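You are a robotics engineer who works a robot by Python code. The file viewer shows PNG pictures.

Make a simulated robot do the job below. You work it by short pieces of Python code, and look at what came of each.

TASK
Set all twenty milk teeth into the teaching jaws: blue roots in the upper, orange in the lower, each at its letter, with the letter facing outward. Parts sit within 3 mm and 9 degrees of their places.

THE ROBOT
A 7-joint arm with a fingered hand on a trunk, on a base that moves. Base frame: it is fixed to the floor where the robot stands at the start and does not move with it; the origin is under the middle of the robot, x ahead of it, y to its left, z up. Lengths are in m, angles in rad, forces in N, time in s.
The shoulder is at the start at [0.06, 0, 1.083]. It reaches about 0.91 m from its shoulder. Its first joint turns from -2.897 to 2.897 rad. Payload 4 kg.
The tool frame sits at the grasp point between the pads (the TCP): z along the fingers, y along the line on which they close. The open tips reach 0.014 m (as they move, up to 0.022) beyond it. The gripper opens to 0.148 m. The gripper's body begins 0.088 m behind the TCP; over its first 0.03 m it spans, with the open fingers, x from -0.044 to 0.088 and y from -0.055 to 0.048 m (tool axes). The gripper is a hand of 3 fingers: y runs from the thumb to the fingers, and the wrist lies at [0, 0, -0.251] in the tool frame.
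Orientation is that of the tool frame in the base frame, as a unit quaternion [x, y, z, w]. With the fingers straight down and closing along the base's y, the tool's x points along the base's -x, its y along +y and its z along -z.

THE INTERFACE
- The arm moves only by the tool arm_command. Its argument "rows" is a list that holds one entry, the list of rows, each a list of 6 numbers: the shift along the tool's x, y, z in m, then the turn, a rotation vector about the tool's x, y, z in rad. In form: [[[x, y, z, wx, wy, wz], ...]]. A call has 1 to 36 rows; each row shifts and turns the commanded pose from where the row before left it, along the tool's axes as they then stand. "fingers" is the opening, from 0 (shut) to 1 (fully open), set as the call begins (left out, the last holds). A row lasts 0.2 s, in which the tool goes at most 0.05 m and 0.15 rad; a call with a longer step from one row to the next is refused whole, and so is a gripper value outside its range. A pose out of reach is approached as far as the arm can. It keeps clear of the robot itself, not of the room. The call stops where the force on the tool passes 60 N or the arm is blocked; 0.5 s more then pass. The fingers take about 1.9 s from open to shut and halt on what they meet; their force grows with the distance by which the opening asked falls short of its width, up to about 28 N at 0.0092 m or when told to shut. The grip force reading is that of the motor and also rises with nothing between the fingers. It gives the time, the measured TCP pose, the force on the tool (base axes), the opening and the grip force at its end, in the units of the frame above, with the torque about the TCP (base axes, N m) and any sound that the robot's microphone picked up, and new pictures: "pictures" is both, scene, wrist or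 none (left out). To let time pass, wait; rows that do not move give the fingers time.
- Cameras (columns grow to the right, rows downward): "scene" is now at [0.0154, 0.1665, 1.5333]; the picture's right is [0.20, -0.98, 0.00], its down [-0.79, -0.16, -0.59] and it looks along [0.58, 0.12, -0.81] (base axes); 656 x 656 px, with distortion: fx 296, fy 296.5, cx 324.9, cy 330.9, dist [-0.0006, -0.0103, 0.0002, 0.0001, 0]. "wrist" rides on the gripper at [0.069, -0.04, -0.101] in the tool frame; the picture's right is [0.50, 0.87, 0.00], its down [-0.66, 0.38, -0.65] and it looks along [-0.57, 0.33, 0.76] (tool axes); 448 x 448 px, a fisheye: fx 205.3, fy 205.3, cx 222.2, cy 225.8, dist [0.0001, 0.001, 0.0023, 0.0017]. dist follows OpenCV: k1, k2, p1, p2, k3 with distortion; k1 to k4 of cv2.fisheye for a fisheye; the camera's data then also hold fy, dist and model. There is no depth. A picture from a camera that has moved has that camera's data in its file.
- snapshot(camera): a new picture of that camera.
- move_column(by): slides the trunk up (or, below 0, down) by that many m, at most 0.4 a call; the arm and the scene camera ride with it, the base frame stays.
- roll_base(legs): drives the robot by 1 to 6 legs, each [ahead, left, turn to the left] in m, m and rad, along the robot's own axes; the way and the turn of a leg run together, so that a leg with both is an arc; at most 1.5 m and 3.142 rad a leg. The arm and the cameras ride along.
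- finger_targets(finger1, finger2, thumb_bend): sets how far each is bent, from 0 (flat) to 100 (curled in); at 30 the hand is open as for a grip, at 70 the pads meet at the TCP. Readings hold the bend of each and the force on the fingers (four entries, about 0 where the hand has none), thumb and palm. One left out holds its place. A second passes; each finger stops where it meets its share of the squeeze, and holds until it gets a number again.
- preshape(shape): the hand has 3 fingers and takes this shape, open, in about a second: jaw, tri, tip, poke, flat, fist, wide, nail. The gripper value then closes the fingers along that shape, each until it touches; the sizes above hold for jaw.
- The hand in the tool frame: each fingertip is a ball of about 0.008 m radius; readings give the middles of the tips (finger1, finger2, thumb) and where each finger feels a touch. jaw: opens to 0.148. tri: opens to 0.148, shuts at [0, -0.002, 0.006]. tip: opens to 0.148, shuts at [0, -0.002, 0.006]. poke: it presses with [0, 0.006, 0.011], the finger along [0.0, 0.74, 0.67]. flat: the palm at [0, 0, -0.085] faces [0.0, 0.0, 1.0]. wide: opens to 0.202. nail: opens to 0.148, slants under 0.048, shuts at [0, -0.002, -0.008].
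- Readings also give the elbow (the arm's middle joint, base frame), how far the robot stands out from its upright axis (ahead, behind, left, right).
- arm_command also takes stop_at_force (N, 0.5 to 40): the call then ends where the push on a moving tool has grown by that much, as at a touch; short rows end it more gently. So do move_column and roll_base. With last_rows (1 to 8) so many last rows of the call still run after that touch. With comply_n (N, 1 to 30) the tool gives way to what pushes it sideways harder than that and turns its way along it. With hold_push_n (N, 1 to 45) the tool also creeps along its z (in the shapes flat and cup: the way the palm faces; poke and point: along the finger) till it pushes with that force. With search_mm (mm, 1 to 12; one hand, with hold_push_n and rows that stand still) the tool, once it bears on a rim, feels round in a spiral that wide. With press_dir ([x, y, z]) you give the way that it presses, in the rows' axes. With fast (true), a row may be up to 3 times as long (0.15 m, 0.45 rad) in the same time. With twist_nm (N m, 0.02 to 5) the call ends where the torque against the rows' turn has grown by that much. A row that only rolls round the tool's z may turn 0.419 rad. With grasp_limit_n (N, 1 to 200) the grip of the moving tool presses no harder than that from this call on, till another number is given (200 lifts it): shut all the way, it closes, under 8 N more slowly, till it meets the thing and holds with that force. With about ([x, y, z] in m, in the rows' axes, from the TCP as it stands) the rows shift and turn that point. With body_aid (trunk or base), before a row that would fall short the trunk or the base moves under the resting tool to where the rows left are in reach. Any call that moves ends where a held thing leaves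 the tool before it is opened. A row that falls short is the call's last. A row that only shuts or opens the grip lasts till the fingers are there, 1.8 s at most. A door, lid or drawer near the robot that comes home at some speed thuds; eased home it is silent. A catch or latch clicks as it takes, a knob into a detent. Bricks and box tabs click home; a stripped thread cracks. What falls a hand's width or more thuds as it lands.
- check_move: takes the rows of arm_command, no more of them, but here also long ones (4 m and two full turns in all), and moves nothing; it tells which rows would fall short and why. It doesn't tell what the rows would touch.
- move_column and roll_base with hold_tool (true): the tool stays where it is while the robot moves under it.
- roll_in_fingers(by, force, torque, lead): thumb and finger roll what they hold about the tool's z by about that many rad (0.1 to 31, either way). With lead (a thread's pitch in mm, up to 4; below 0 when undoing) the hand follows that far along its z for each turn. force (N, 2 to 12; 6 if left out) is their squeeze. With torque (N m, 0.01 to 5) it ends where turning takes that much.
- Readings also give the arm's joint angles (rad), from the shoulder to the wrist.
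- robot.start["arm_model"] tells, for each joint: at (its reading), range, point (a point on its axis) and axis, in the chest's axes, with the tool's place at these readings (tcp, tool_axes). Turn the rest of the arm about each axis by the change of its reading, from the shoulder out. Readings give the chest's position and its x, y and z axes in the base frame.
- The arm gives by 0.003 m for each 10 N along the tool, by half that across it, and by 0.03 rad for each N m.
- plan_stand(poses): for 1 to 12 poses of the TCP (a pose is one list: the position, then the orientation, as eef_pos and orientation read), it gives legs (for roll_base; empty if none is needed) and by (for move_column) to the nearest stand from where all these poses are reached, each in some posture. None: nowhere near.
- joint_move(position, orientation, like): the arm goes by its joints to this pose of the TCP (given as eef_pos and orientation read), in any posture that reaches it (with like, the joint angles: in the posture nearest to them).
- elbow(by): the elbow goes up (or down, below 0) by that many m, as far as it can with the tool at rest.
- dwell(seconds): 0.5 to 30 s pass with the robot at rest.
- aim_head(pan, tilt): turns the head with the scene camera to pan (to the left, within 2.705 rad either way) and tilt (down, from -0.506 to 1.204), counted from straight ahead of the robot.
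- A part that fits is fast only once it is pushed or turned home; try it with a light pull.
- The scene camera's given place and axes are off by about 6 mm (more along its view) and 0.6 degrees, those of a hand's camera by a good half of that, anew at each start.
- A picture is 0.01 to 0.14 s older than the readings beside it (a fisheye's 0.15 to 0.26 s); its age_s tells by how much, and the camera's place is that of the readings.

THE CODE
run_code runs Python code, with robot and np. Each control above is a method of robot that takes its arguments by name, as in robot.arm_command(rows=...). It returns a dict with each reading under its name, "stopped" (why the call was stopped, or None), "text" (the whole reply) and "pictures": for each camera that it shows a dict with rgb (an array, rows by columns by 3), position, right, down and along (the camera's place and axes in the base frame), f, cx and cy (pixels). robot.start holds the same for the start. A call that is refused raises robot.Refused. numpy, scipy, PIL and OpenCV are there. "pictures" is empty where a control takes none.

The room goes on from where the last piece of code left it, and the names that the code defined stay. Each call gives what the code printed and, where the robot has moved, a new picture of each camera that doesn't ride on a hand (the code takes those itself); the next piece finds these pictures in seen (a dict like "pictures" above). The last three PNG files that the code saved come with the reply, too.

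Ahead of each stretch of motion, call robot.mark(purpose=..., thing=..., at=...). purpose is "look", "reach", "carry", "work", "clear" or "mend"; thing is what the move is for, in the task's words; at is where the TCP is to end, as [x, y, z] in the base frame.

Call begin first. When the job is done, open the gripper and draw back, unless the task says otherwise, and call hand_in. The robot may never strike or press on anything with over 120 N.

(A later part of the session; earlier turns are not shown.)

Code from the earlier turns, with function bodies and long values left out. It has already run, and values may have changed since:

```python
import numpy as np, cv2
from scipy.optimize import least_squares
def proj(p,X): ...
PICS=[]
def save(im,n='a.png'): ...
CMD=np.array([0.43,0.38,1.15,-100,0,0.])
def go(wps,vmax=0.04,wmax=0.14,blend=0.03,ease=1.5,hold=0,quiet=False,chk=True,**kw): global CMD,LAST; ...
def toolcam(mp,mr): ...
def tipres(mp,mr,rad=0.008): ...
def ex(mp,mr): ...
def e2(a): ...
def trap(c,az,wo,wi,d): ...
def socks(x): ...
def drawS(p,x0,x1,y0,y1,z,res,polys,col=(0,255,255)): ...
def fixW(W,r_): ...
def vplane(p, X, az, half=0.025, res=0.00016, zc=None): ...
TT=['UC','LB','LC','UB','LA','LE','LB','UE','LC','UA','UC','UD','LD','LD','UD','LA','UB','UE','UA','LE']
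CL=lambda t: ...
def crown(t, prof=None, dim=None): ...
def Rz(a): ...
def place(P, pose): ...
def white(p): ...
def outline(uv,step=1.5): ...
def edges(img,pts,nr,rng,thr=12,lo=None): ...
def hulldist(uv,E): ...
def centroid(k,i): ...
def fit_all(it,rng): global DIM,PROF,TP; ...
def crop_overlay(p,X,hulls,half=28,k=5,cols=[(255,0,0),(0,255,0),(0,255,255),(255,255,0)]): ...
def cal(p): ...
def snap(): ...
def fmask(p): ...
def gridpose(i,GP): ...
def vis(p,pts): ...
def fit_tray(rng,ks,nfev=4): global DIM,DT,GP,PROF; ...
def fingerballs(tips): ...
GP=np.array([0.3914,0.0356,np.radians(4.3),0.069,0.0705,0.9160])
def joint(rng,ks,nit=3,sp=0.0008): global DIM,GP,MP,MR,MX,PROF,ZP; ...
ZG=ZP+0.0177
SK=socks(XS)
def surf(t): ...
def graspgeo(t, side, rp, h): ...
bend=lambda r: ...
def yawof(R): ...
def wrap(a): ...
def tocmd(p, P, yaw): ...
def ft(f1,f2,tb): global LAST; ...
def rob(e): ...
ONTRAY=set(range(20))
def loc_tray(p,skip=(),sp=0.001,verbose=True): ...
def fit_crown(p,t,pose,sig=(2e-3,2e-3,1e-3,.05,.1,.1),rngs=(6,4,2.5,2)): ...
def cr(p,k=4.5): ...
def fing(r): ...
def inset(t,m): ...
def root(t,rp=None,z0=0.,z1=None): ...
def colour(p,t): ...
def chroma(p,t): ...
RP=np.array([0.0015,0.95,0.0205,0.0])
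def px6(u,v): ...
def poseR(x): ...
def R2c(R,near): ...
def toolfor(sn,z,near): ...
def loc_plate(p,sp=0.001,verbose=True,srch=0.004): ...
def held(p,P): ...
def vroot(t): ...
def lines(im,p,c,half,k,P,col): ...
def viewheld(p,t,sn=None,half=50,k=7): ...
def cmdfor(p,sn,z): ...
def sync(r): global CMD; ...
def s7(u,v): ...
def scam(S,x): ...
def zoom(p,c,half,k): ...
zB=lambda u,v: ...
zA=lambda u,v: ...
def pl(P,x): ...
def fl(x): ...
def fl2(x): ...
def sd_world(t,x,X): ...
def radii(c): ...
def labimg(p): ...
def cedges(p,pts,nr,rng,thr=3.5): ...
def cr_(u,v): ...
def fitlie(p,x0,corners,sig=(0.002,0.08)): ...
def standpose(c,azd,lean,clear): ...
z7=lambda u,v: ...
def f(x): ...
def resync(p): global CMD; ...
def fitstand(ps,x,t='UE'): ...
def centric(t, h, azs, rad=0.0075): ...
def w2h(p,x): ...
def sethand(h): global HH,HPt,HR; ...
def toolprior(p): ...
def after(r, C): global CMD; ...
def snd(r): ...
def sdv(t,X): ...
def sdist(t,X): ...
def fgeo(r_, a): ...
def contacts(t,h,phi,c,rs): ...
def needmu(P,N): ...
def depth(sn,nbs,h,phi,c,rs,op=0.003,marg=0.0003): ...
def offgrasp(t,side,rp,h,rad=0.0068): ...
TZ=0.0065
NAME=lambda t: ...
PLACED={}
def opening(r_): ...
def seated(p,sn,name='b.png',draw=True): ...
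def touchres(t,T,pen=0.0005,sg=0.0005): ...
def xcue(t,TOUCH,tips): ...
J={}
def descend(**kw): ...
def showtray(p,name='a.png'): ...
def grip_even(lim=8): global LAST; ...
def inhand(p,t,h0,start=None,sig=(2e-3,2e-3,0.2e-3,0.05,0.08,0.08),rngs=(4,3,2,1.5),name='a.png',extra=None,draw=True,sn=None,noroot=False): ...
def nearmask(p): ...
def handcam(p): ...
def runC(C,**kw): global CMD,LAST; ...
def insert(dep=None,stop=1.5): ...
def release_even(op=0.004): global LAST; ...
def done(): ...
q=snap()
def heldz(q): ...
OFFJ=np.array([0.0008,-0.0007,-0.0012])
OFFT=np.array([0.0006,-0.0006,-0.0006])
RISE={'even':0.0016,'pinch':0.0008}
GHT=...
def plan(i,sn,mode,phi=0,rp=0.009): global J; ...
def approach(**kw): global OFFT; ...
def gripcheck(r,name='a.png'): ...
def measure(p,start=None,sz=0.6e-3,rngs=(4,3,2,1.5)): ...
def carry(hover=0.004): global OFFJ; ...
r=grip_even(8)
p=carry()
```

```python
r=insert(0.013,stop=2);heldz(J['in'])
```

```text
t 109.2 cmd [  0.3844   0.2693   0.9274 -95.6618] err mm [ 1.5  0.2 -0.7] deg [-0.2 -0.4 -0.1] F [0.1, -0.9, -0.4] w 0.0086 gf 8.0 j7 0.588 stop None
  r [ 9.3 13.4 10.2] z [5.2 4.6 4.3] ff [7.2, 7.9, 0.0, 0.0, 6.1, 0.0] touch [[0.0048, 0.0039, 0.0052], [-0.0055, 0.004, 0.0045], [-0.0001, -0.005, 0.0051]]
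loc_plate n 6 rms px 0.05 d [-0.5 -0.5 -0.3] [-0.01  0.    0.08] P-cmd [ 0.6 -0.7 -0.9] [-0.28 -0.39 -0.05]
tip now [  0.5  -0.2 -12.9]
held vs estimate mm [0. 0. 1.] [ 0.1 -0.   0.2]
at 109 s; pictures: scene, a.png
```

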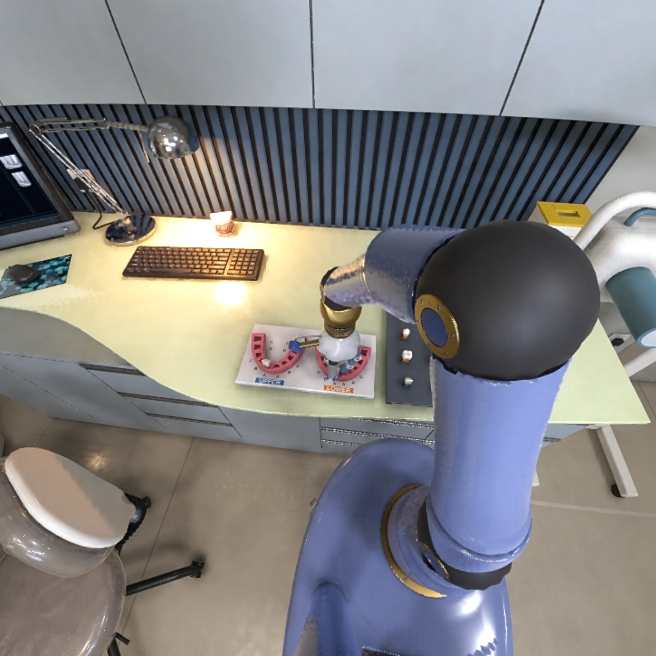

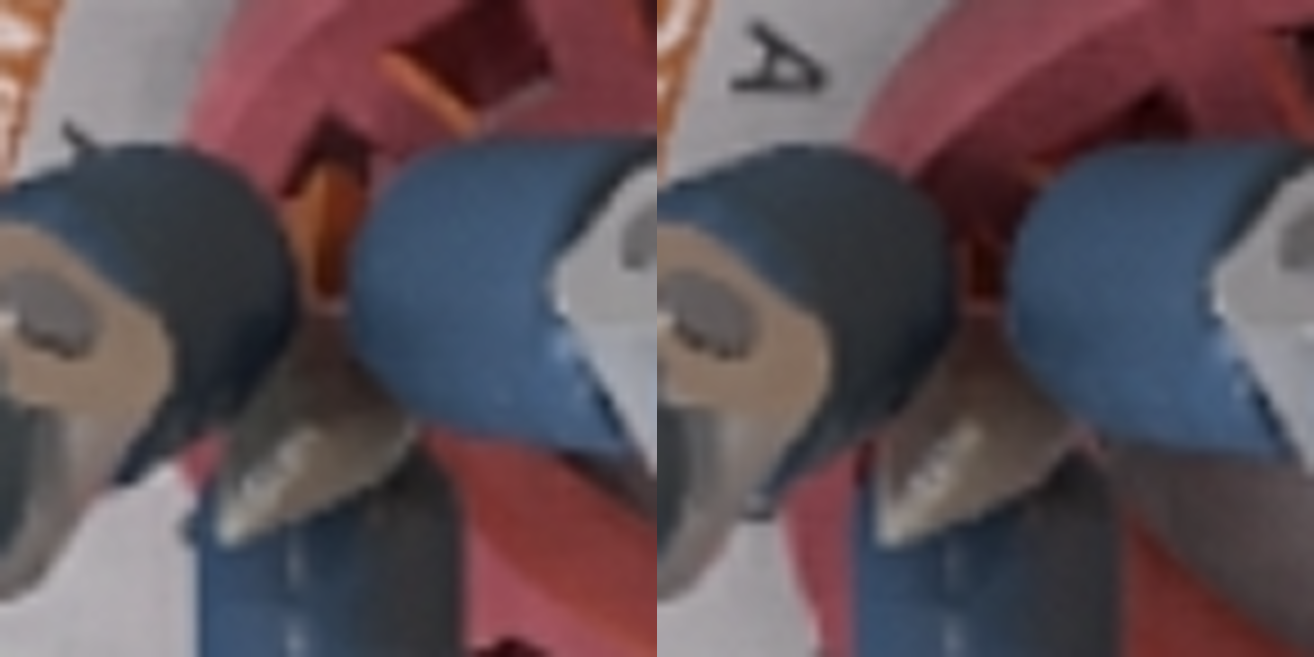

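```python
d=release_even();RISE['even']=0.002
assert abs(d[2])<0.002
plan(4,'LAr','pinch',rp=0.0095)
p=approach(grasp_limit_n=9)
r=ft(bend(J['rs'][1]+0.0035),bend(J['rs'][2]+0.0035),bend(J['rs'][0]+0.0035))
q=snap();showtray(J['hover'])
```

```text
t 110.6 cmd [  0.3844   0.2693   0.9274 -95.6618] err mm [ 1.6  0.5 -1. ] deg [-0.2 -0.4 -0.1] F [-0.2, 0.5, -0.8] w 0.019 gf 0.1 j7 0.588 stop None
  r [16.7 16.7 16.7] z [5.8 5.8 6.2] ff [0.0, 0.1, 0.0, 0.0, 0.1, 0.1] touch None
seat LAl d mm [ 0.2  0.1 -0.4] deg [ 0.  -0.1  0.1] n 34
LAr from 4 pinch c [-7.  0.] rs [20.9  9.5  9.5] psi -85.8 neighbours ['LAl'] depth 6.5
t 112.9 cmd [  0.5947   0.1212   0.9633 -85.8236] err mm [ 1.4 -1.4 -0.9] deg [-0.2 -0.3 -0. ] F [-0.1, 0.4, 0.4] w 0.0191 gf 0.0 j7 -0.073 stop None
loc_tray n 9 rms px 0.31 d [0.8 0.2 1.3] [-0.07  0.04  0.03] P-cmd [ 2.2 -1.  -0.3] -0.08
t 113.7 r [14.1 14.7 25.2] z [5.7 6.8 6.1] ff [0.1, 0.0, 0.0, 0.1, 0.1, 0.1] gf 0.1 F [0.2, 0.2, 0.7] None
at 114 s; pictures: scene, b.png, a.png
```

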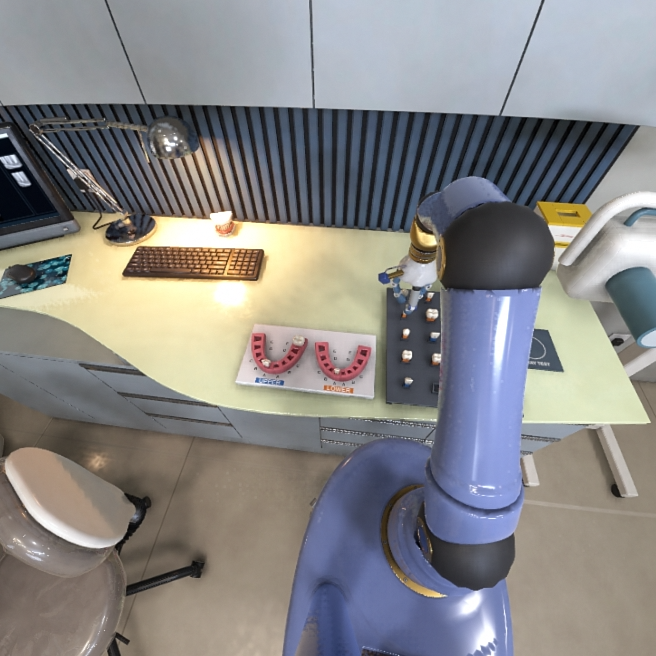

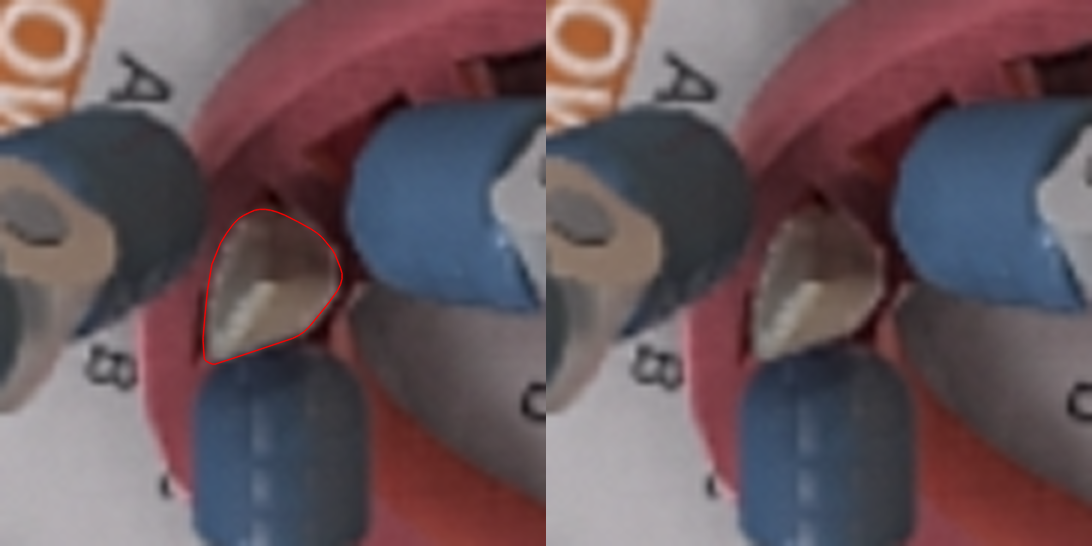

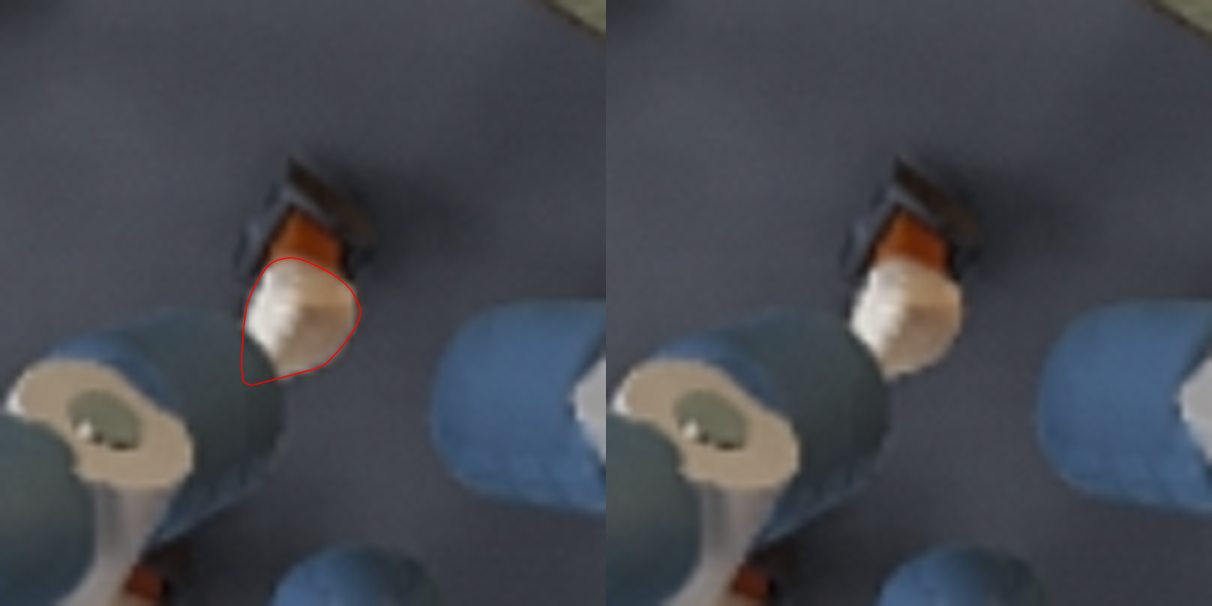

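```python
def grip_pinch():
    return ft(bend(J['rs'][1]-0.0035),bend(J['rs'][2]-0.0035),bend(J['rs'][0]-0.0055))
p=descend();showtray(p,'b.png')
r=grip_pinch();print(r.get('touch'));h=gripcheck(r)
```

```text
t 114.9 cmd [  0.5935   0.1213   0.9315 -85.744 ] err mm [-0.1 -0.1 -0. ] deg [-0.2 -0.1 -0.1] F [0.0, 0.0, 0.6] w 0.0192 gf 0.0 j7 -0.105 stop None
  r [14.1 14.7 25.2] z [5.7 6.8 6.1] ff [0.1, 0.1, 0.0, 0.0, 0.0, 0.0] touch None
loc_tray n 8 rms px 0.37 d [-0.1 -0.3  0.8] [-0.12 -0.02 -0.07] P-cmd [ 1.  -0.6  0.9] -0.21
tooth in hand frame [  0.3  -6.5 -12.3] (picture only [  0.6  -5.9 -12.8] ) planned [  0.   -7.  -11.7]
t 116.1 r [ 8.4  9.1 16.4] z [6.2 6.3 5.8] ff [4.9, 4.7, 0.0, 0.1, 7.8, 0.1] gf 9.0 F [-0.2, 0.0, -0.8] None
[[0.0026, 0.0011, 0.0049], [-0.0041, 0.0014, 0.0056], [0.0, -0.0107, 0.0053]]
  normal slopes deg [-13.  -7.  -5.]
inhand d [-0.4  0.2 -0.2] yaw,tilts [ 0.1 -0.9 -1.2] tip d [ 0.  -0.1 -0.2] n 30 0 rms 0.21 None cue [-0.3 -0.8]
at 116 s; pictures: scene, b.png, a.png
```

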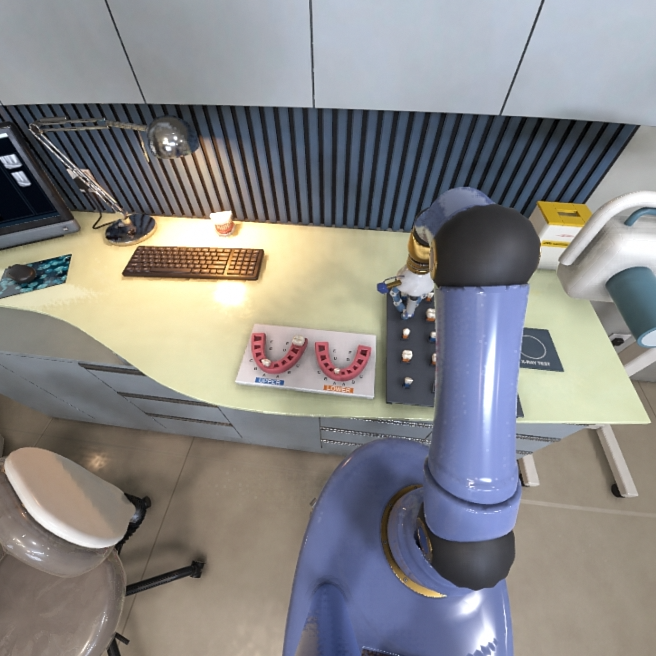

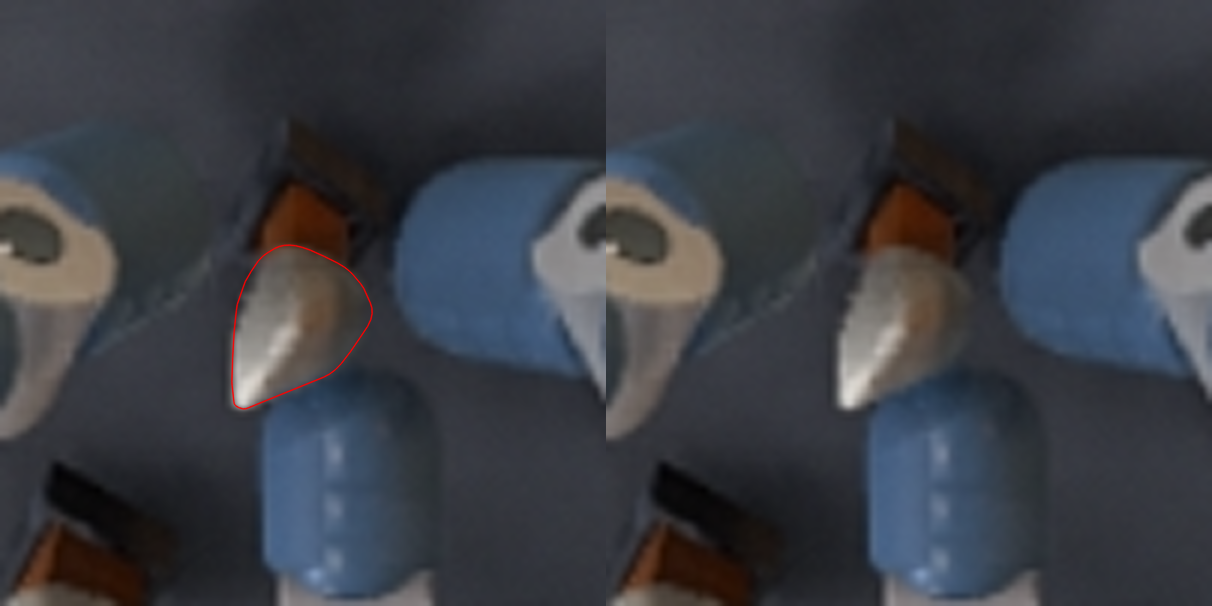

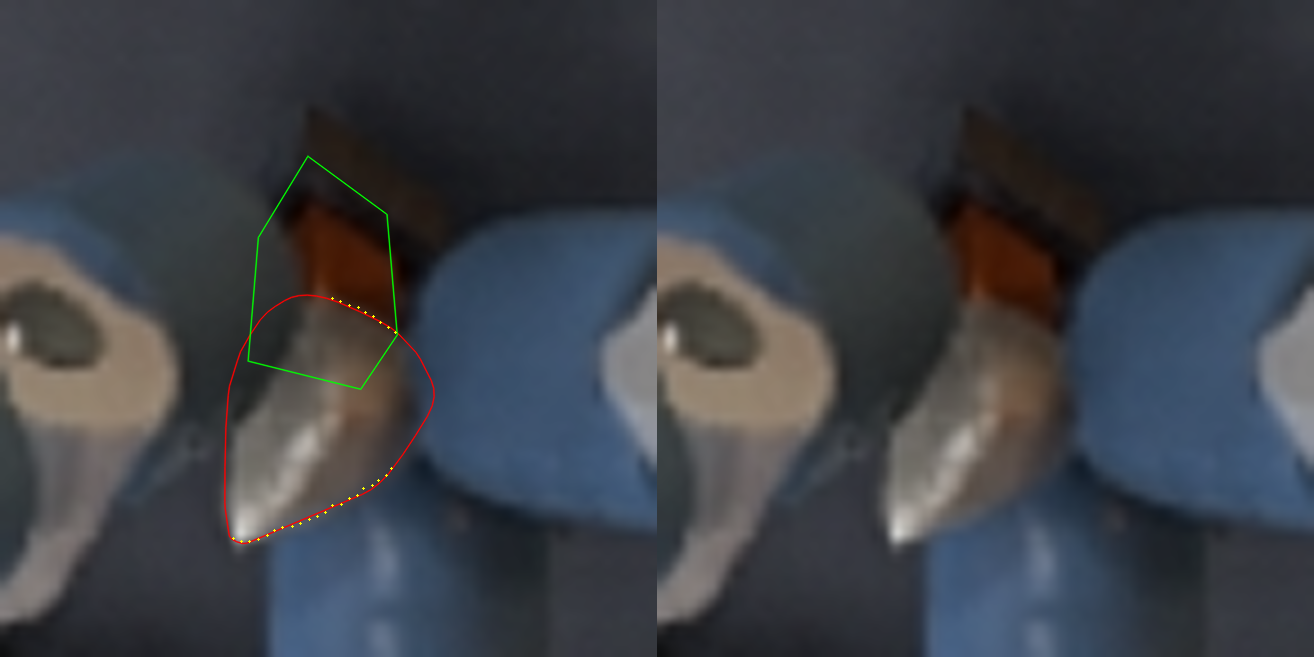

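```python
print(J)
p=carry()
```

```text
0, 0, 0],
        [0, 0, 0],
        ...,
        [0, 0, 0],
        [0, 0, 0],
        [0, 0, 0]],

       [[0, 0, 1],
        [0, 1, 1],
        [1, 2, 1],
        ...,
        [1, 0, 1],
        [0, 0, 1],
        [0, 0, 0]]], shape=(448, 448, 3), dtype=uint8), 'cmd': array([  0.5947,   0.1212,   0.9633, -85.8236,   0.    ,   0.    ]), 'eef': array([0.5961, 0.1198, 0.9624]), 'quat': array([0.681, 0.732, 0.   , 0.003]), 'tips': array([[ 0.0142,  0.0088,  0.0058],
       [-0.0141,  0.0089,  0.0058],
       [ 0.    , -0.0167,  0.0062]]), 'q': array([-0.323,  0.559, -0.279,  1.581,  0.166,  1.023, -0.073]), 'chest': array([0.0393, 0.0605, 1.0821]), 'g': [array([0.5519, 0.1858, 1.0609]), array([0.8285, 0.56  , 0.0008]), array([ 0.4211, -0.6239,  0.6583]), array([ 0.3692, -0.5451, -0.7527])], 'P': array([0.5969, 0.1202, 0.963 ]), 'R': array([[-0.0714,  0.9974,  0.0025],
       [ 0.9974,  0.0714, -0.0057],
       [-0.0058,  0.0021, -1.    ]]), 'wh': array([[0.  , 0.  , 0.  , ..., 0.  , 0.  , 0.  ],
       [1.25, 0.  , 0.  , ..., 0.  , 0.  , 0.  ],
       [0.  , 0.  , 0.  , ..., 0.  , 0.  , 0.  ],
       ...,
       [0.  , 0.  , 1.  , ..., 0.  , 0.  , 0.  ],
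       [0.  , 0.  , 0.  , ..., 0.  , 0.  , 0.  ],
       [0.  , 0.  , 1.  , ..., 0.  , 0.  , 0.  ]], shape=(448, 448)), 'fm': array([[1, 1, 1, ..., 1, 1, 1],
       [1, 1, 1, ..., 1, 1, 1],
       [1, 1, 1, ..., 1, 1, 1],
       ...,
       [1, 1, 1, ..., 1, 1, 1],
       [1, 1, 1, ..., 1, 1, 1],
       [1, 1, 1, ..., 1, 1, 1]], shape=(448, 448), dtype=uint8)}, 'pre': {'position': array([0.5501, 0.1836, 1.0294]), 'right': array([0.8276, 0.5612, 0.0122]), 'down': array([ 0.4181, -0.6308,  0.6537]), 'along': array([ 0.3746, -0.5359, -0.7567]), 'f': 205.3, 'cx': 222.2, 'cy': 225.8, 'fy': 205.3, 'dist': array([0.0001, 0.001 , 0.0023, 0.0017]), 'model': 'fisheye', 'age_s': 0.171, 'rgb': array([[[0, 0, 0],
        [1, 0, 0],
        [0, 0, 0],
        ...,
        [0, 0, 0],
        [0, 0, 0],
        [0, 0, 0]],

       [[0, 0, 0],
        [0, 0, 0],
        [0, 0, 0],
        ...,
        [0, 0, 0],
        [0, 0, 0],
        [0, 0, 0]],

       [[1, 0, 0],
        [0, 0, 0],
        [0, 0, 0],
        ...,
        [0, 0, 0],
        [0, 0, 0],
        [0, 0, 0]],

       ...,

       [[1, 0, 0],
        [0, 0, 0],
        [1, 1, 1],
        ...,
        [0, 0, 0],
        [0, 0, 0],
        [0, 0, 0]],

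       [[0, 0, 0],
        [0, 0, 0],
        [0, 0, 0],
        ...,
        [0, 0, 1],
        [0, 0, 0],
        [0, 0, 0]],

       [[1, 0, 0],
        [0, 0, 0],
        [0, 0, 0],
        ...,
        [0, 0, 1],
        [0, 0, 0],
        [0, 0, 0]]], shape=(448, 448, 3), dtype=uint8), 'cmd': array([  0.5935,   0.1213,   0.9315, -85.744 ,   0.3254,   0.1424]), 'eef': array([0.5934, 0.1212, 0.9315]), 'quat': array([ 0.681,  0.732,  0.001, -0.001]), 'tips': array([[ 0.0124,  0.0068,  0.0057],
       [-0.0127,  0.0075,  0.0068],
       [-0.0003, -0.0252,  0.0061]]), 'q': array([-0.332,  0.599, -0.293,  1.62 ,  0.206,  0.949, -0.105]), 'chest': array([0.0396, 0.0598, 1.0823]), 'g': [array([0.5507, 0.1859, 1.0313]), array([0.8281, 0.5606, 0.0061]), array([ 0.4219, -0.6303,  0.6517]), array([ 0.3692, -0.537 , -0.7585])], 'P': array([0.5945, 0.1208, 0.9324]), 'R': array([[-0.0707,  0.9975,  0.0036],
       [ 0.9975,  0.0706,  0.0029],
       [ 0.0026,  0.0038, -1.    ]]), 'wh': array([[0., 0., 0., ..., 0., 0., 0.],
       [0., 0., 0., ..., 0., 0., 0.],
       [0., 0., 0., ..., 0., 0., 0.],
       ...,
       [0., 0., 1., ..., 0., 0., 0.],
       [0., 0., 0., ..., 0., 0., 0.],
       [0., 0., 0., ..., 0., 0., 0.]], shape=(448, 448)), 'fm': array([[1, 1, 1, ..., 1, 1, 1],
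       [1, 1, 1, ..., 1, 1, 1],
       [1, 1, 1, ..., 1, 1, 1],
       ...,
       [1, 1, 1, ..., 1, 1, 1],
       [1, 1, 1, ..., 1, 1, 1],
       [1, 1, 1, ..., 1, 1, 1]], shape=(448, 448), dtype=uint8)}, 'h0': array([ 0.0003, -0.0065, -0.0123, -1.5686, -0.0038, -0.0026]), 'touch': [[[0.0026, 0.0011, 0.0049], [-0.0041, 0.0014, 0.0056], [0.0, -0.0107, 0.0053]]], 'held': {'position': array([0.55  , 0.1837, 1.0289]), 'right': array([0.8269, 0.5621, 0.0135]), 'down': array([ 0.4187, -0.6316,  0.6525]), 'along': array([ 0.3753, -0.5339, -0.7577]), 'f': 205.3, 'cx': 222.2, 'cy': 225.8, 'fy': 205.3, 'dist': array([0.0001, 0.001 , 0.0023, 0.0017]), 'model': 'fisheye', 'age_s': 0.171, 'rgb': array([[[1, 0, 2],
        [1, 0, 1],
        [1, 0, 1],
        ...,
        [0, 0, 0],
        [0, 0, 0],
        [0, 0, 0]],

       [[1, 1, 2],
        [0, 0, 0],
        [0, 0, 0],
        ...,
        [0, 0, 0],
        [1, 1, 1],
        [0, 0, 0]],

       [[0, 0, 0],
        [0, 1, 0],
        [0, 0, 0],
        ...,
        [1, 1, 1],
        [1, 0, 0],
        [0, 0, 0]],

       ...,

       [[0, 0, 0],
        [0, 0, 0],
        [0, 0, 0],
        ...,
        [1, 0, 0],
        [1, 0, 0],
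        [1, 1, 1]],

       [[0, 0, 0],
        [0, 0, 1],
        [0, 0, 0],
        ...,
        [1, 0, 0],
        [1, 0, 1],
        [1, 0, 1]],

       [[0, 0, 0],
        [0, 0, 1],
        [0, 0, 1],
        ...,
        [2, 0, 1],
        [1, 0, 1],
        [1, 0, 1]]], shape=(448, 448, 3), dtype=uint8), 'cmd': array([  0.5935,   0.1213,   0.9315, -85.744 ,   0.3254,   0.1424]), 'eef': array([0.5933, 0.1211, 0.9319]), 'quat': array([0.681, 0.732, 0.002, 0.   ]), 'tips': array([[ 0.0065,  0.0053,  0.0062],
       [-0.0079,  0.0045,  0.0063],
       [-0.0002, -0.0164,  0.0058]]), 'q': array([-0.332,  0.599, -0.293,  1.62 ,  0.206,  0.949, -0.105]), 'chest': array([0.0395, 0.0598, 1.0823]), 'g': [array([0.5505, 0.1858, 1.0316]), array([0.8282, 0.5604, 0.0068]), array([ 0.4212, -0.6303,  0.6522]), array([ 0.3698, -0.5372, -0.758 ])], 'P': array([0.5946, 0.121 , 0.9317]), 'R': array([[-0.0718,  0.9974,  0.0038],
       [ 0.9974,  0.0718,  0.0049],
       [ 0.0046,  0.0042, -1.    ]]), 'lab': array([[[ 0.0977,  0.85  , -1.05  ],
        [ 0.0793,  0.65  , -0.45  ],
        [ 0.0793,  0.65  , -0.45  ],
        ...,
        [ 0.    ,  0.    ,  0.    ],
        [ 0.    ,  0.    ,  0.    ],
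        [ 0.    ,  0.    ,  0.    ]],

       [[ 0.293 ,  0.225 , -0.6   ],
        [ 0.    ,  0.    ,  0.    ],
        [ 0.    ,  0.    ,  0.    ],
        ...,
        [ 0.    ,  0.    ,  0.    ],
        [ 0.2747,  0.    ,  0.    ],
        [ 0.    ,  0.    ,  0.    ]],

       [[ 0.    ,  0.    ,  0.    ],
        [ 0.1953, -0.625 ,  0.45  ],
        [ 0.    ,  0.    ,  0.    ],
        ...,
        [ 0.2747,  0.    ,  0.    ],
        [ 0.061 ,  0.425 ,  0.15  ],
        [ 0.    ,  0.    ,  0.    ]],

       ...,

       [[ 0.    ,  0.    ,  0.    ],
        [ 0.    ,  0.    ,  0.    ],
        [ 0.    ,  0.    ,  0.    ],
        ...,
        [ 0.061 ,  0.425 ,  0.15  ],
        [ 0.061 ,  0.425 ,  0.15  ],
        [ 0.2747,  0.    ,  0.    ]],

       [[ 0.    ,  0.    ,  0.    ],
        [ 0.0183,  0.225 , -0.6   ],
        [ 0.    ,  0.    ,  0.    ],
        ...,
        [ 0.061 ,  0.425 ,  0.15  ],
        [ 0.0793,  0.65  , -0.45  ],
        [ 0.0793,  0.65  , -0.45  ]],

       [[ 0.    ,  0.    ,  0.    ],
        [ 0.0183,  0.225 , -0.6   ],
        [ 0.0183,  0.225 , -0.6   ],
        ...,
        [ 0.1343,  1.05  , -0.3   ],
        [ 0.0793,  0.65  , -0.45  ],
        [ 0.0793,  0.65  , -0.45  ]]], shape=(448, 448, 3), dtype=float32)}, 'hp': array([ 0.0003, -0.0065, -0.0115, -1.5686, -0.0038, -0.0026])}
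t 118.7 cmd [  0.3909   0.255    0.9455 -75.7923] err mm [ 1.  -0.6 -2.7] deg [ 0.1  0.1 -0.4] F [0.0, 0.5, 0.5] w 0.0074 gf 9.3 j7 0.281 stop None
  r [ 8.7  9.2 16.4] z [5.7 4.8 5.8] ff [5.0, 5.0, 0.1, 0.0, 8.6, 0.0] touch [[0.0038, 0.0, 0.005], [-0.0053, 0.0, 0.006], [0.0003, -0.0104, 0.0066]]
loc_plate n 11 rms px 0.08 d [-0.4  0.2  1.6] [ 0.    0.01 -0.  ] P-cmd [ 0.1 -0.9 -0.2] [-0.09  0.05 -0.34]
inhand d [ 0.   1.  -0.3] yaw,tilts [-0.5  1.7 -1.5] tip d [ 0.6  1.6 -0.3] n 32 31 rms 0.38 0.56 cue [-0.5 -0.6]
tip [ 1.7 -0.5  4.6] crown [ 0.8 -0.6 25.1]
at 119 s; pictures: scene, a.png
```

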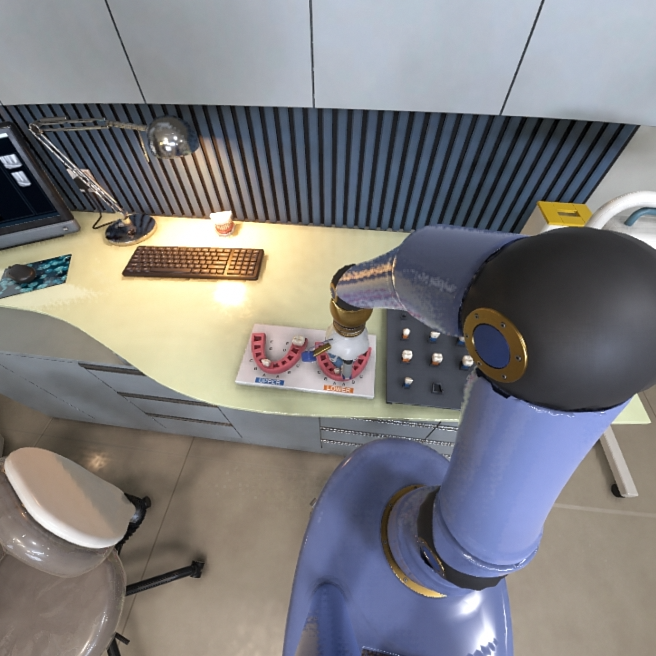

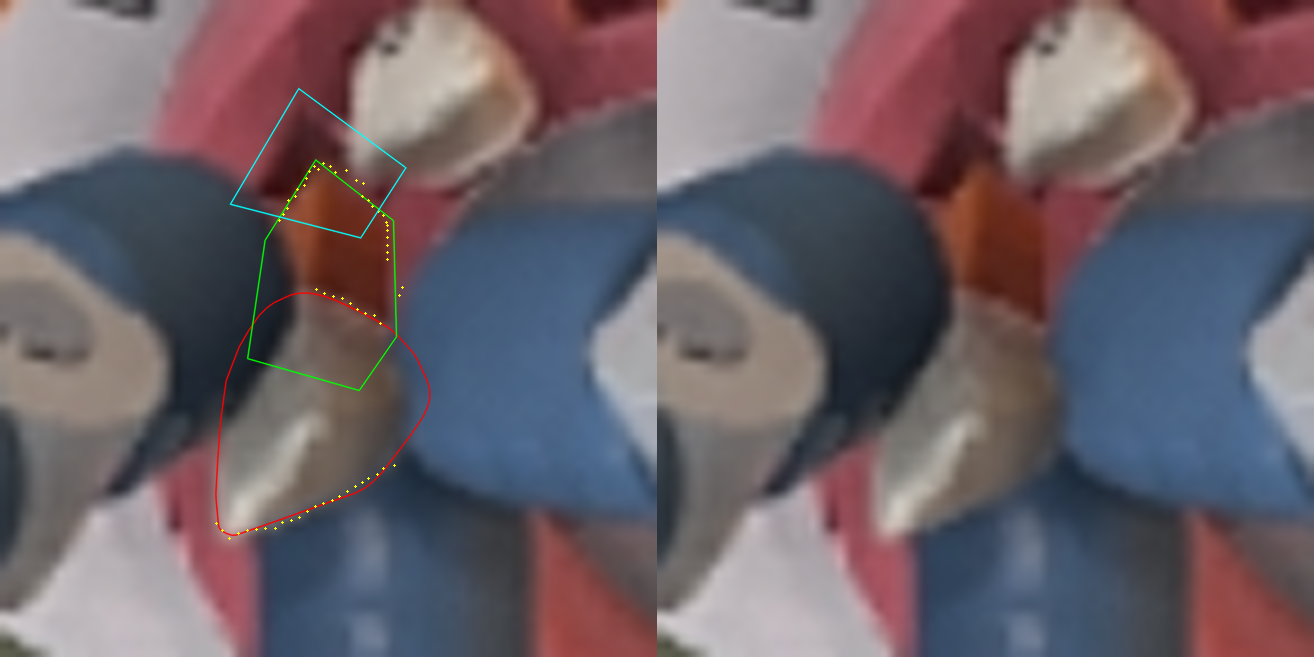

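```python
import inspect
print({k:(v if np.size(v)<8 and not isinstance(v,dict) else '..') for k,v in J.items() if not isinstance(v,(dict,list))})
insert(stop=2)
```

```text
{'i': 4, 'sn': 'LAr', 't': 'LA', 'mode': 'pinch', 'phi': 0, 'h': 0.0052, 'c': array([-0.007,  0.   ]), 'g': array([0.5887, 0.1198, 0.9195, 3.2145, 0.    , 0.    ]), 'P': array([0.5957, 0.1203, 0.9312]), 'psi': np.float64(-85.82357856206937), 'dep': np.float64(0.006500000000000016), 'h0': array([ 0.0003, -0.0065, -0.0123, -1.5686, -0.0038, -0.0026]), 'hp': array([ 0.0003, -0.0065, -0.0115, -1.5686, -0.0038, -0.0026])}
t 120.6 cmd [  0.3906   0.2557   0.9395 -74.8512] err mm [ 0.4 -0.5 -2.7] deg [-0.2 -0.5 -0. ] F [0.5, -1.4, 0.3] w 0.0074 gf 9.2 j7 0.236 stop stopped in row 7: the force on the tool changed by as much as was asked; the commanded pose now lies on the row's line, as far along as the tool got
  r [ 8.7  9.2 16.4] z [5.7 4.8 5.8] ff [5.1, 5.5, 0.0, 0.0, 9.1, 0.1] touch [[0.004, -0.0004, 0.0047], [-0.0052, 0.0, 0.0041], [0.0004, -0.0108, 0.0062]]
loc_plate n 10 rms px 0.04 d [ 0.1  0.3 -0.3] [-0.   -0.   -0.02] P-cmd [ 1.1 -0.3 -2. ] [-0.27 -0.43 -0.09]
tip now [ 1.3  0.4 -2.9]
at 121 s; pictures: scene, a.png
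```

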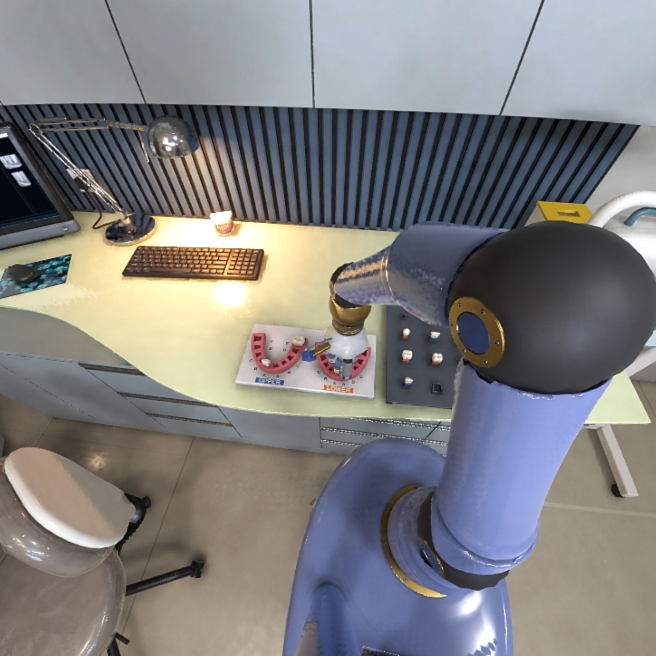

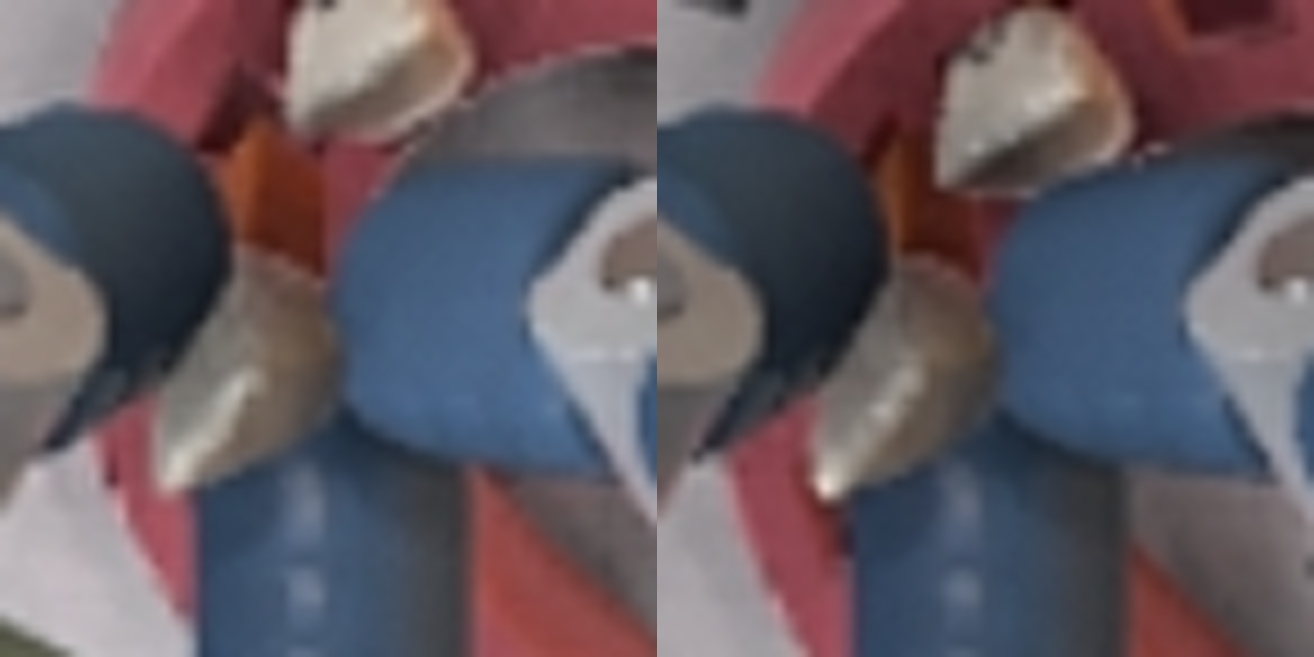

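```python
heldz(J['in'])
print(SK['LAr'],CMD)
```

```text
held vs estimate mm [0.3 0.3 1.2] [ 0.6 -0.3  0.8]
{'c': array([0.3851, 0.2534]), 'az': np.float64(3.393174740346586), 'wo': np.float64(0.012089507049124636), 'wi': np.float64(0.007626653910403509), 'd': np.float64(0.011138524687357808)} [  0.3906   0.2557   0.9395 -74.8512   1.3302   1.813 ]
at 121 s; pictures: none, as the robot has not moved
```

```python
a=CMD+[-0.0005,-0.0007,-0.0003,0,0,0]
C=np.array([a,a+[0,0,-0.0013,0,0,0],a+[0,0,-0.0026,0,0,0],a+[0,0,-0.0042,0,0,0]])
robot.mark(purpose='carry',thing=NAME(J['t']),at=C[-1][:3].tolist())
r=runC(C,stop_at_force=2.5);fing(r);q=snap();loc_plate(q,sp=0.0008);J['in']=q
print('tip now',((held(q,np.array([[0,0,-0.0205]]))[0]-np.r_[SK['LAr']['c'],ZG])*1e3).round(1));heldz(q)
save(zoom(q,(222,205),50,9),'a.png')
print(RP)
```

```text
t 121.7 cmd [  0.3901   0.255    0.935  -74.8512] err mm [ 0.6 -0.2 -1.7] deg [-0.2 -0.5 -0. ] F [0.1, 0.0, -0.2] w 0.0073 gf 9.4 j7 0.234 stop None
  r [ 8.7  9.2 16.4] z [5.7 4.8 5.8] ff [4.9, 5.4, 0.0, 0.0, 8.9, 0.0] touch [[0.0035, 0.0006, 0.0048], [-0.0052, -0.0008, 0.0049], [0.0002, -0.0116, 0.0061]]
loc_plate n 10 rms px 0.05 d [0.2 0.  0.9] [ 0.02 -0.    0.05] P-cmd [ 1.  -0.  -0.4] [-0.25 -0.42 -0.08]
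tip now [ 0.7  0.  -5.9]
held vs estimate mm [0.1 0.1 0.6] [ 0.4 -0.3  0.6]
[0.0013 0.9508 0.0205 0.0001]
at 122 s; pictures: scene, a.png
```

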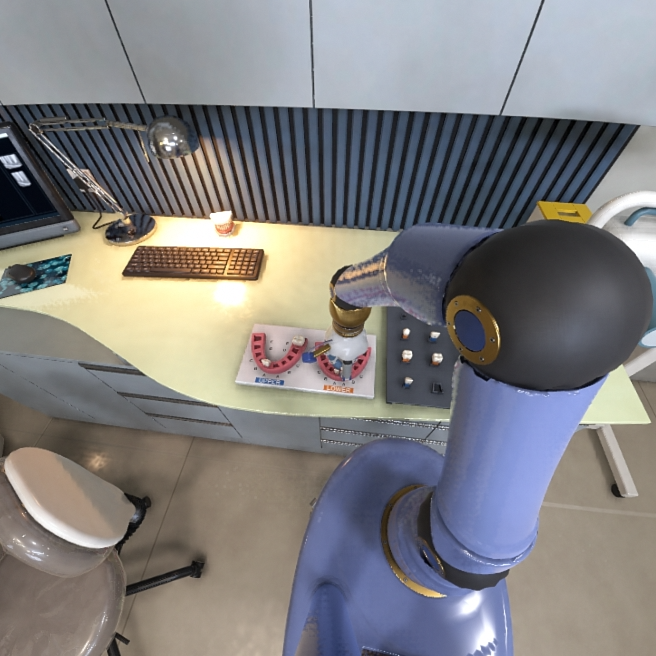

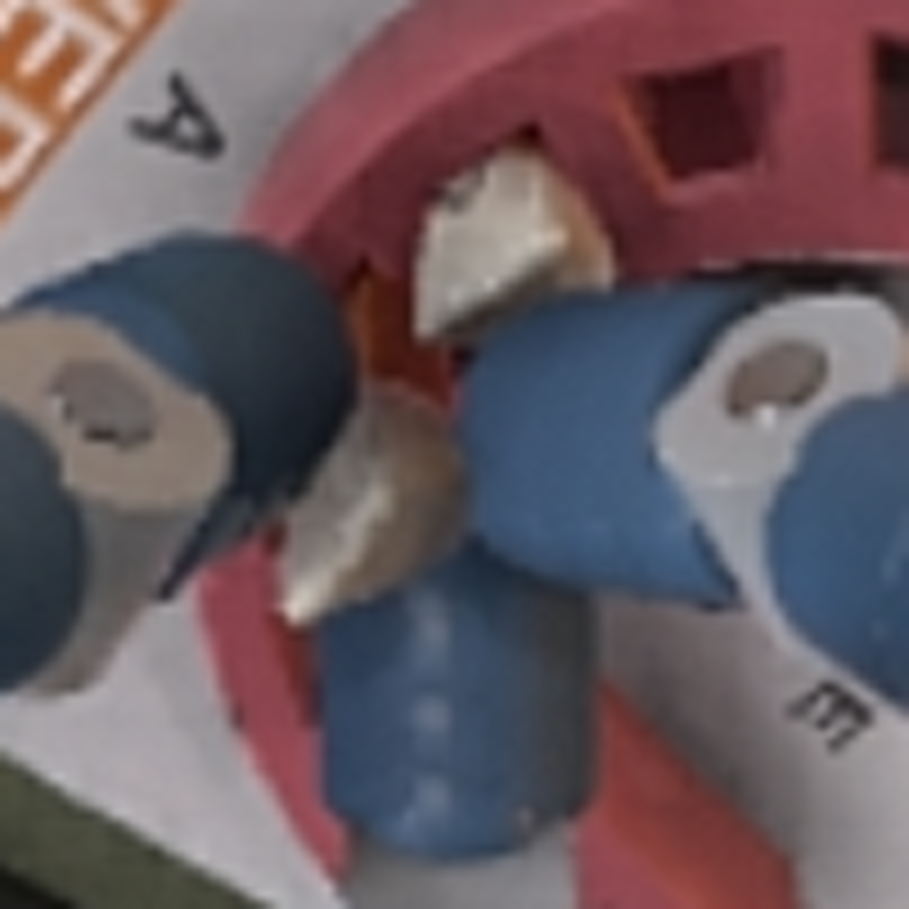

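```python
def release_to(t=None,mode='pinch',rp=0.0095,phi=0,gap=0.0035):
    robot.mark(purpose='clear',thing=NAME(J['t']),at=CMD[:3].tolist())
    rs=np.array(J['rs'])+0.003
    if t is not None:
        n_=np.array(offgrasp(t,1,rp,GHT[t],0.0072)[1])+gap;print('next',(n_*1e3).round(1),'min',(rs*1e3).round(1));rs=np.maximum(n_,rs-0.0005)
    r=ft(bend(rs[1]),bend(rs[2]),bend(rs[0]));return done()
print(J['rs'])
d=release_to('UA')
```

```text
[0.0208540379432455, 0.0095, 0.0095]
next [27.6 13.  13. ] min [23.9 12.5 12.5]
t 122.7 r [14.4 13.8 28.4] z [6.1 4.6 6. ] ff [0.8, 0.1, 0.1, 0.1, 0.0, 0.1] gf 0.4 F [0.3, 0.0, 0.5] None
seat LAr d mm [ 0. -0. -0.] deg [-0.3  0.1 -0.3] n 55
at 123 s; pictures: scene, b.png
```

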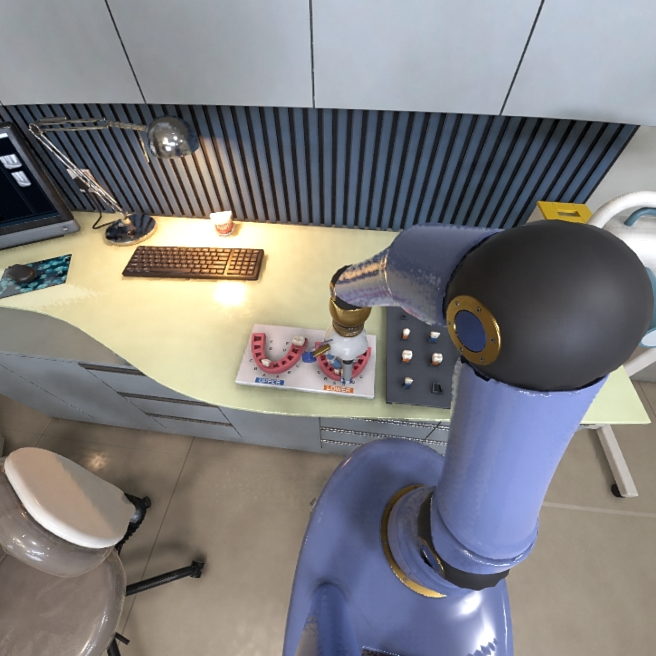

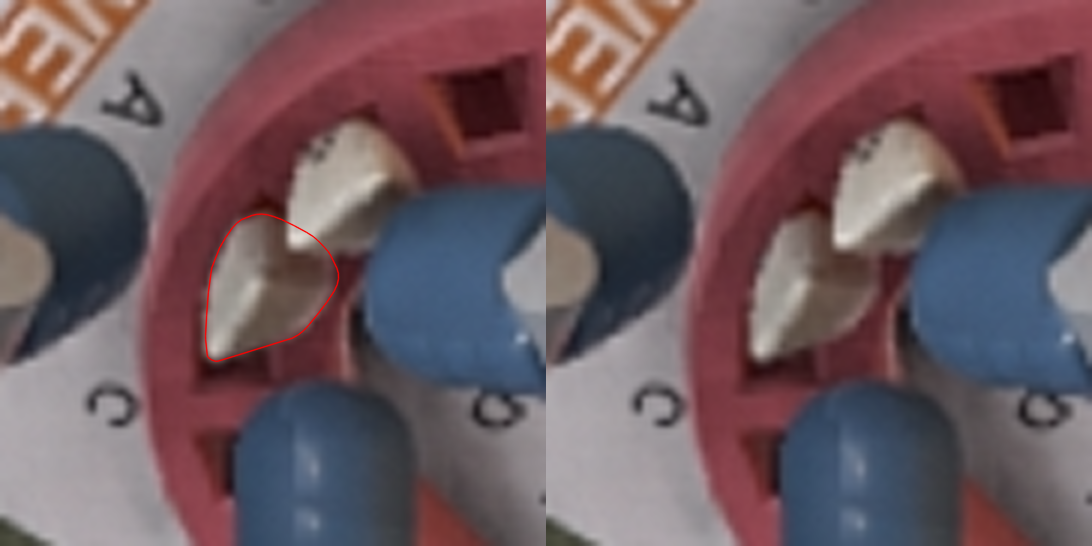

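```python
plan(9,'UAr','pinch',rp=0.0095)
p=approach()
showtray(p,'b.png')
```

```text
UAr from 9 pinch c [-9.3  0. ] rs [24.1  9.5  9.5] psi -85.8 neighbours ['UAl'] depth 8.0
t 125.4 cmd [  0.5331   0.0466   0.9636 -85.8236] err mm [ 0.6 -2.  -1. ] deg [ 0.  -0.3 -0.2] F [0.3, 0.5, -0.2] w 0.0222 gf 0.1 j7 -0.236 stop None
loc_tray n 9 rms px 0.31 d [0.  0.4 0.5] [-0.02  0.11 -0.02] P-cmd [ 0.6 -0.7  0. ] -0.1
at 125 s; pictures: scene, b.png
```

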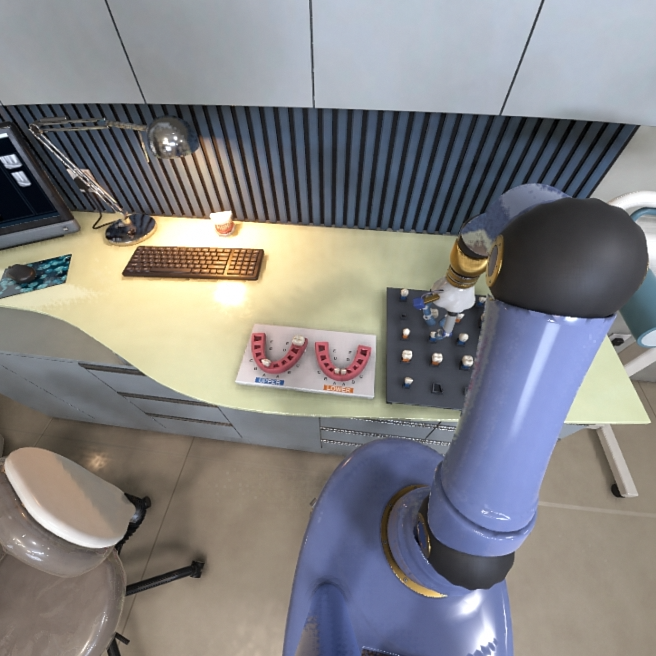

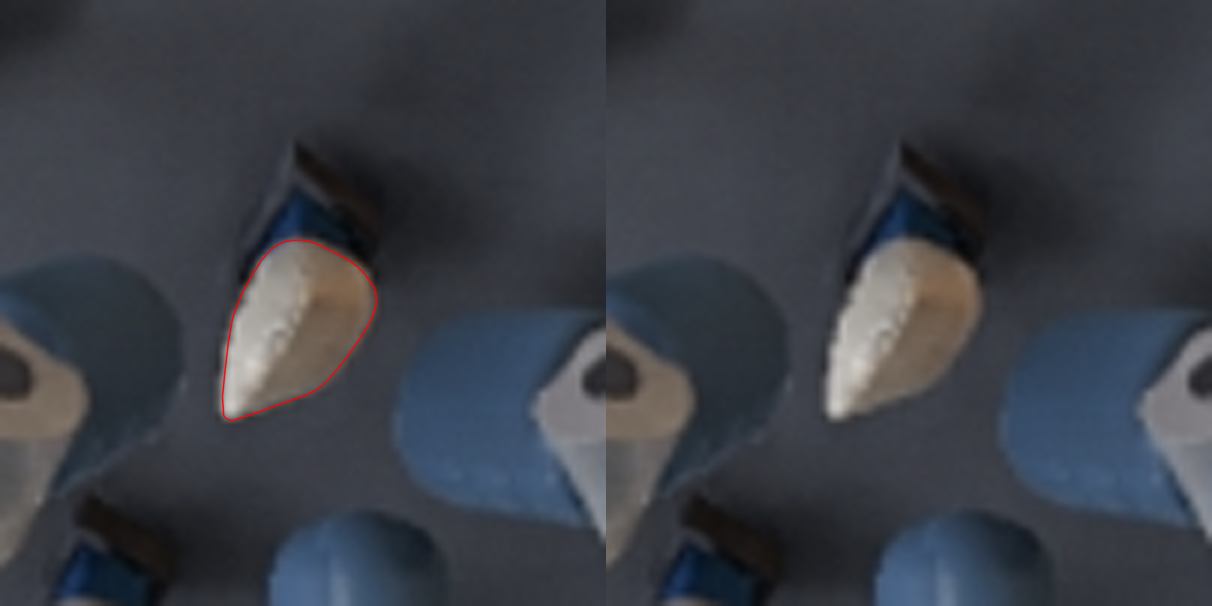

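```python
p=descend();r=grip_pinch();fing(r);h=gripcheck(r)
```

```text
t 126.7 cmd [  0.5347   0.0463   0.9322 -85.7278] err mm [ 0.2 -0.6 -1.1] deg [-0.1 -0.6 -0.3] F [0.5, -0.2, -0.6] w 0.0222 gf 0.0 j7 -0.255 stop None
  r [14.4 13.8 29. ] z [6.1 5.6 5.8] ff [0.1, 0.0, 0.0, 0.0, 0.1, 0.0] touch None
loc_tray n 11 rms px 0.39 d [0.2 0.1 1. ] [-0.01  0.02 -0.12] P-cmd [ 1.  -1.2  0.2] -0.23
tooth in hand frame [ -0.2  -9.5 -12.8] (picture only [ -0.5  -9.6 -12.9] ) planned [  0.   -9.3 -12.7]
t 127.9 r [ 8.7  9.1 20.5] z [6.  6.3 6.7] ff [4.5, 4.3, 0.0, 0.0, 6.1, 0.0] gf 7.6 F [-0.1, -0.1, 0.2] None
  r [ 8.7  9.1 20.5] z [6.  6.3 6.7] ff [4.5, 4.3, 0.0, 0.0, 6.1, 0.0] touch [[0.0038, -0.0009, 0.0055], [-0.0046, 0.0009, 0.0054], [0.0, -0.0151, 0.0063]]
  normal slopes deg [-5. -9. -4.]
inhand d [-0.4  0.5 -0.2] yaw,tilts [ 0.5 -1.1 -0.6] tip d [-0.1  0.1 -0.2] n 56 0 rms 0.38 None cue [-0.5 -2.9]
at 128 s; pictures: scene, a.png
```

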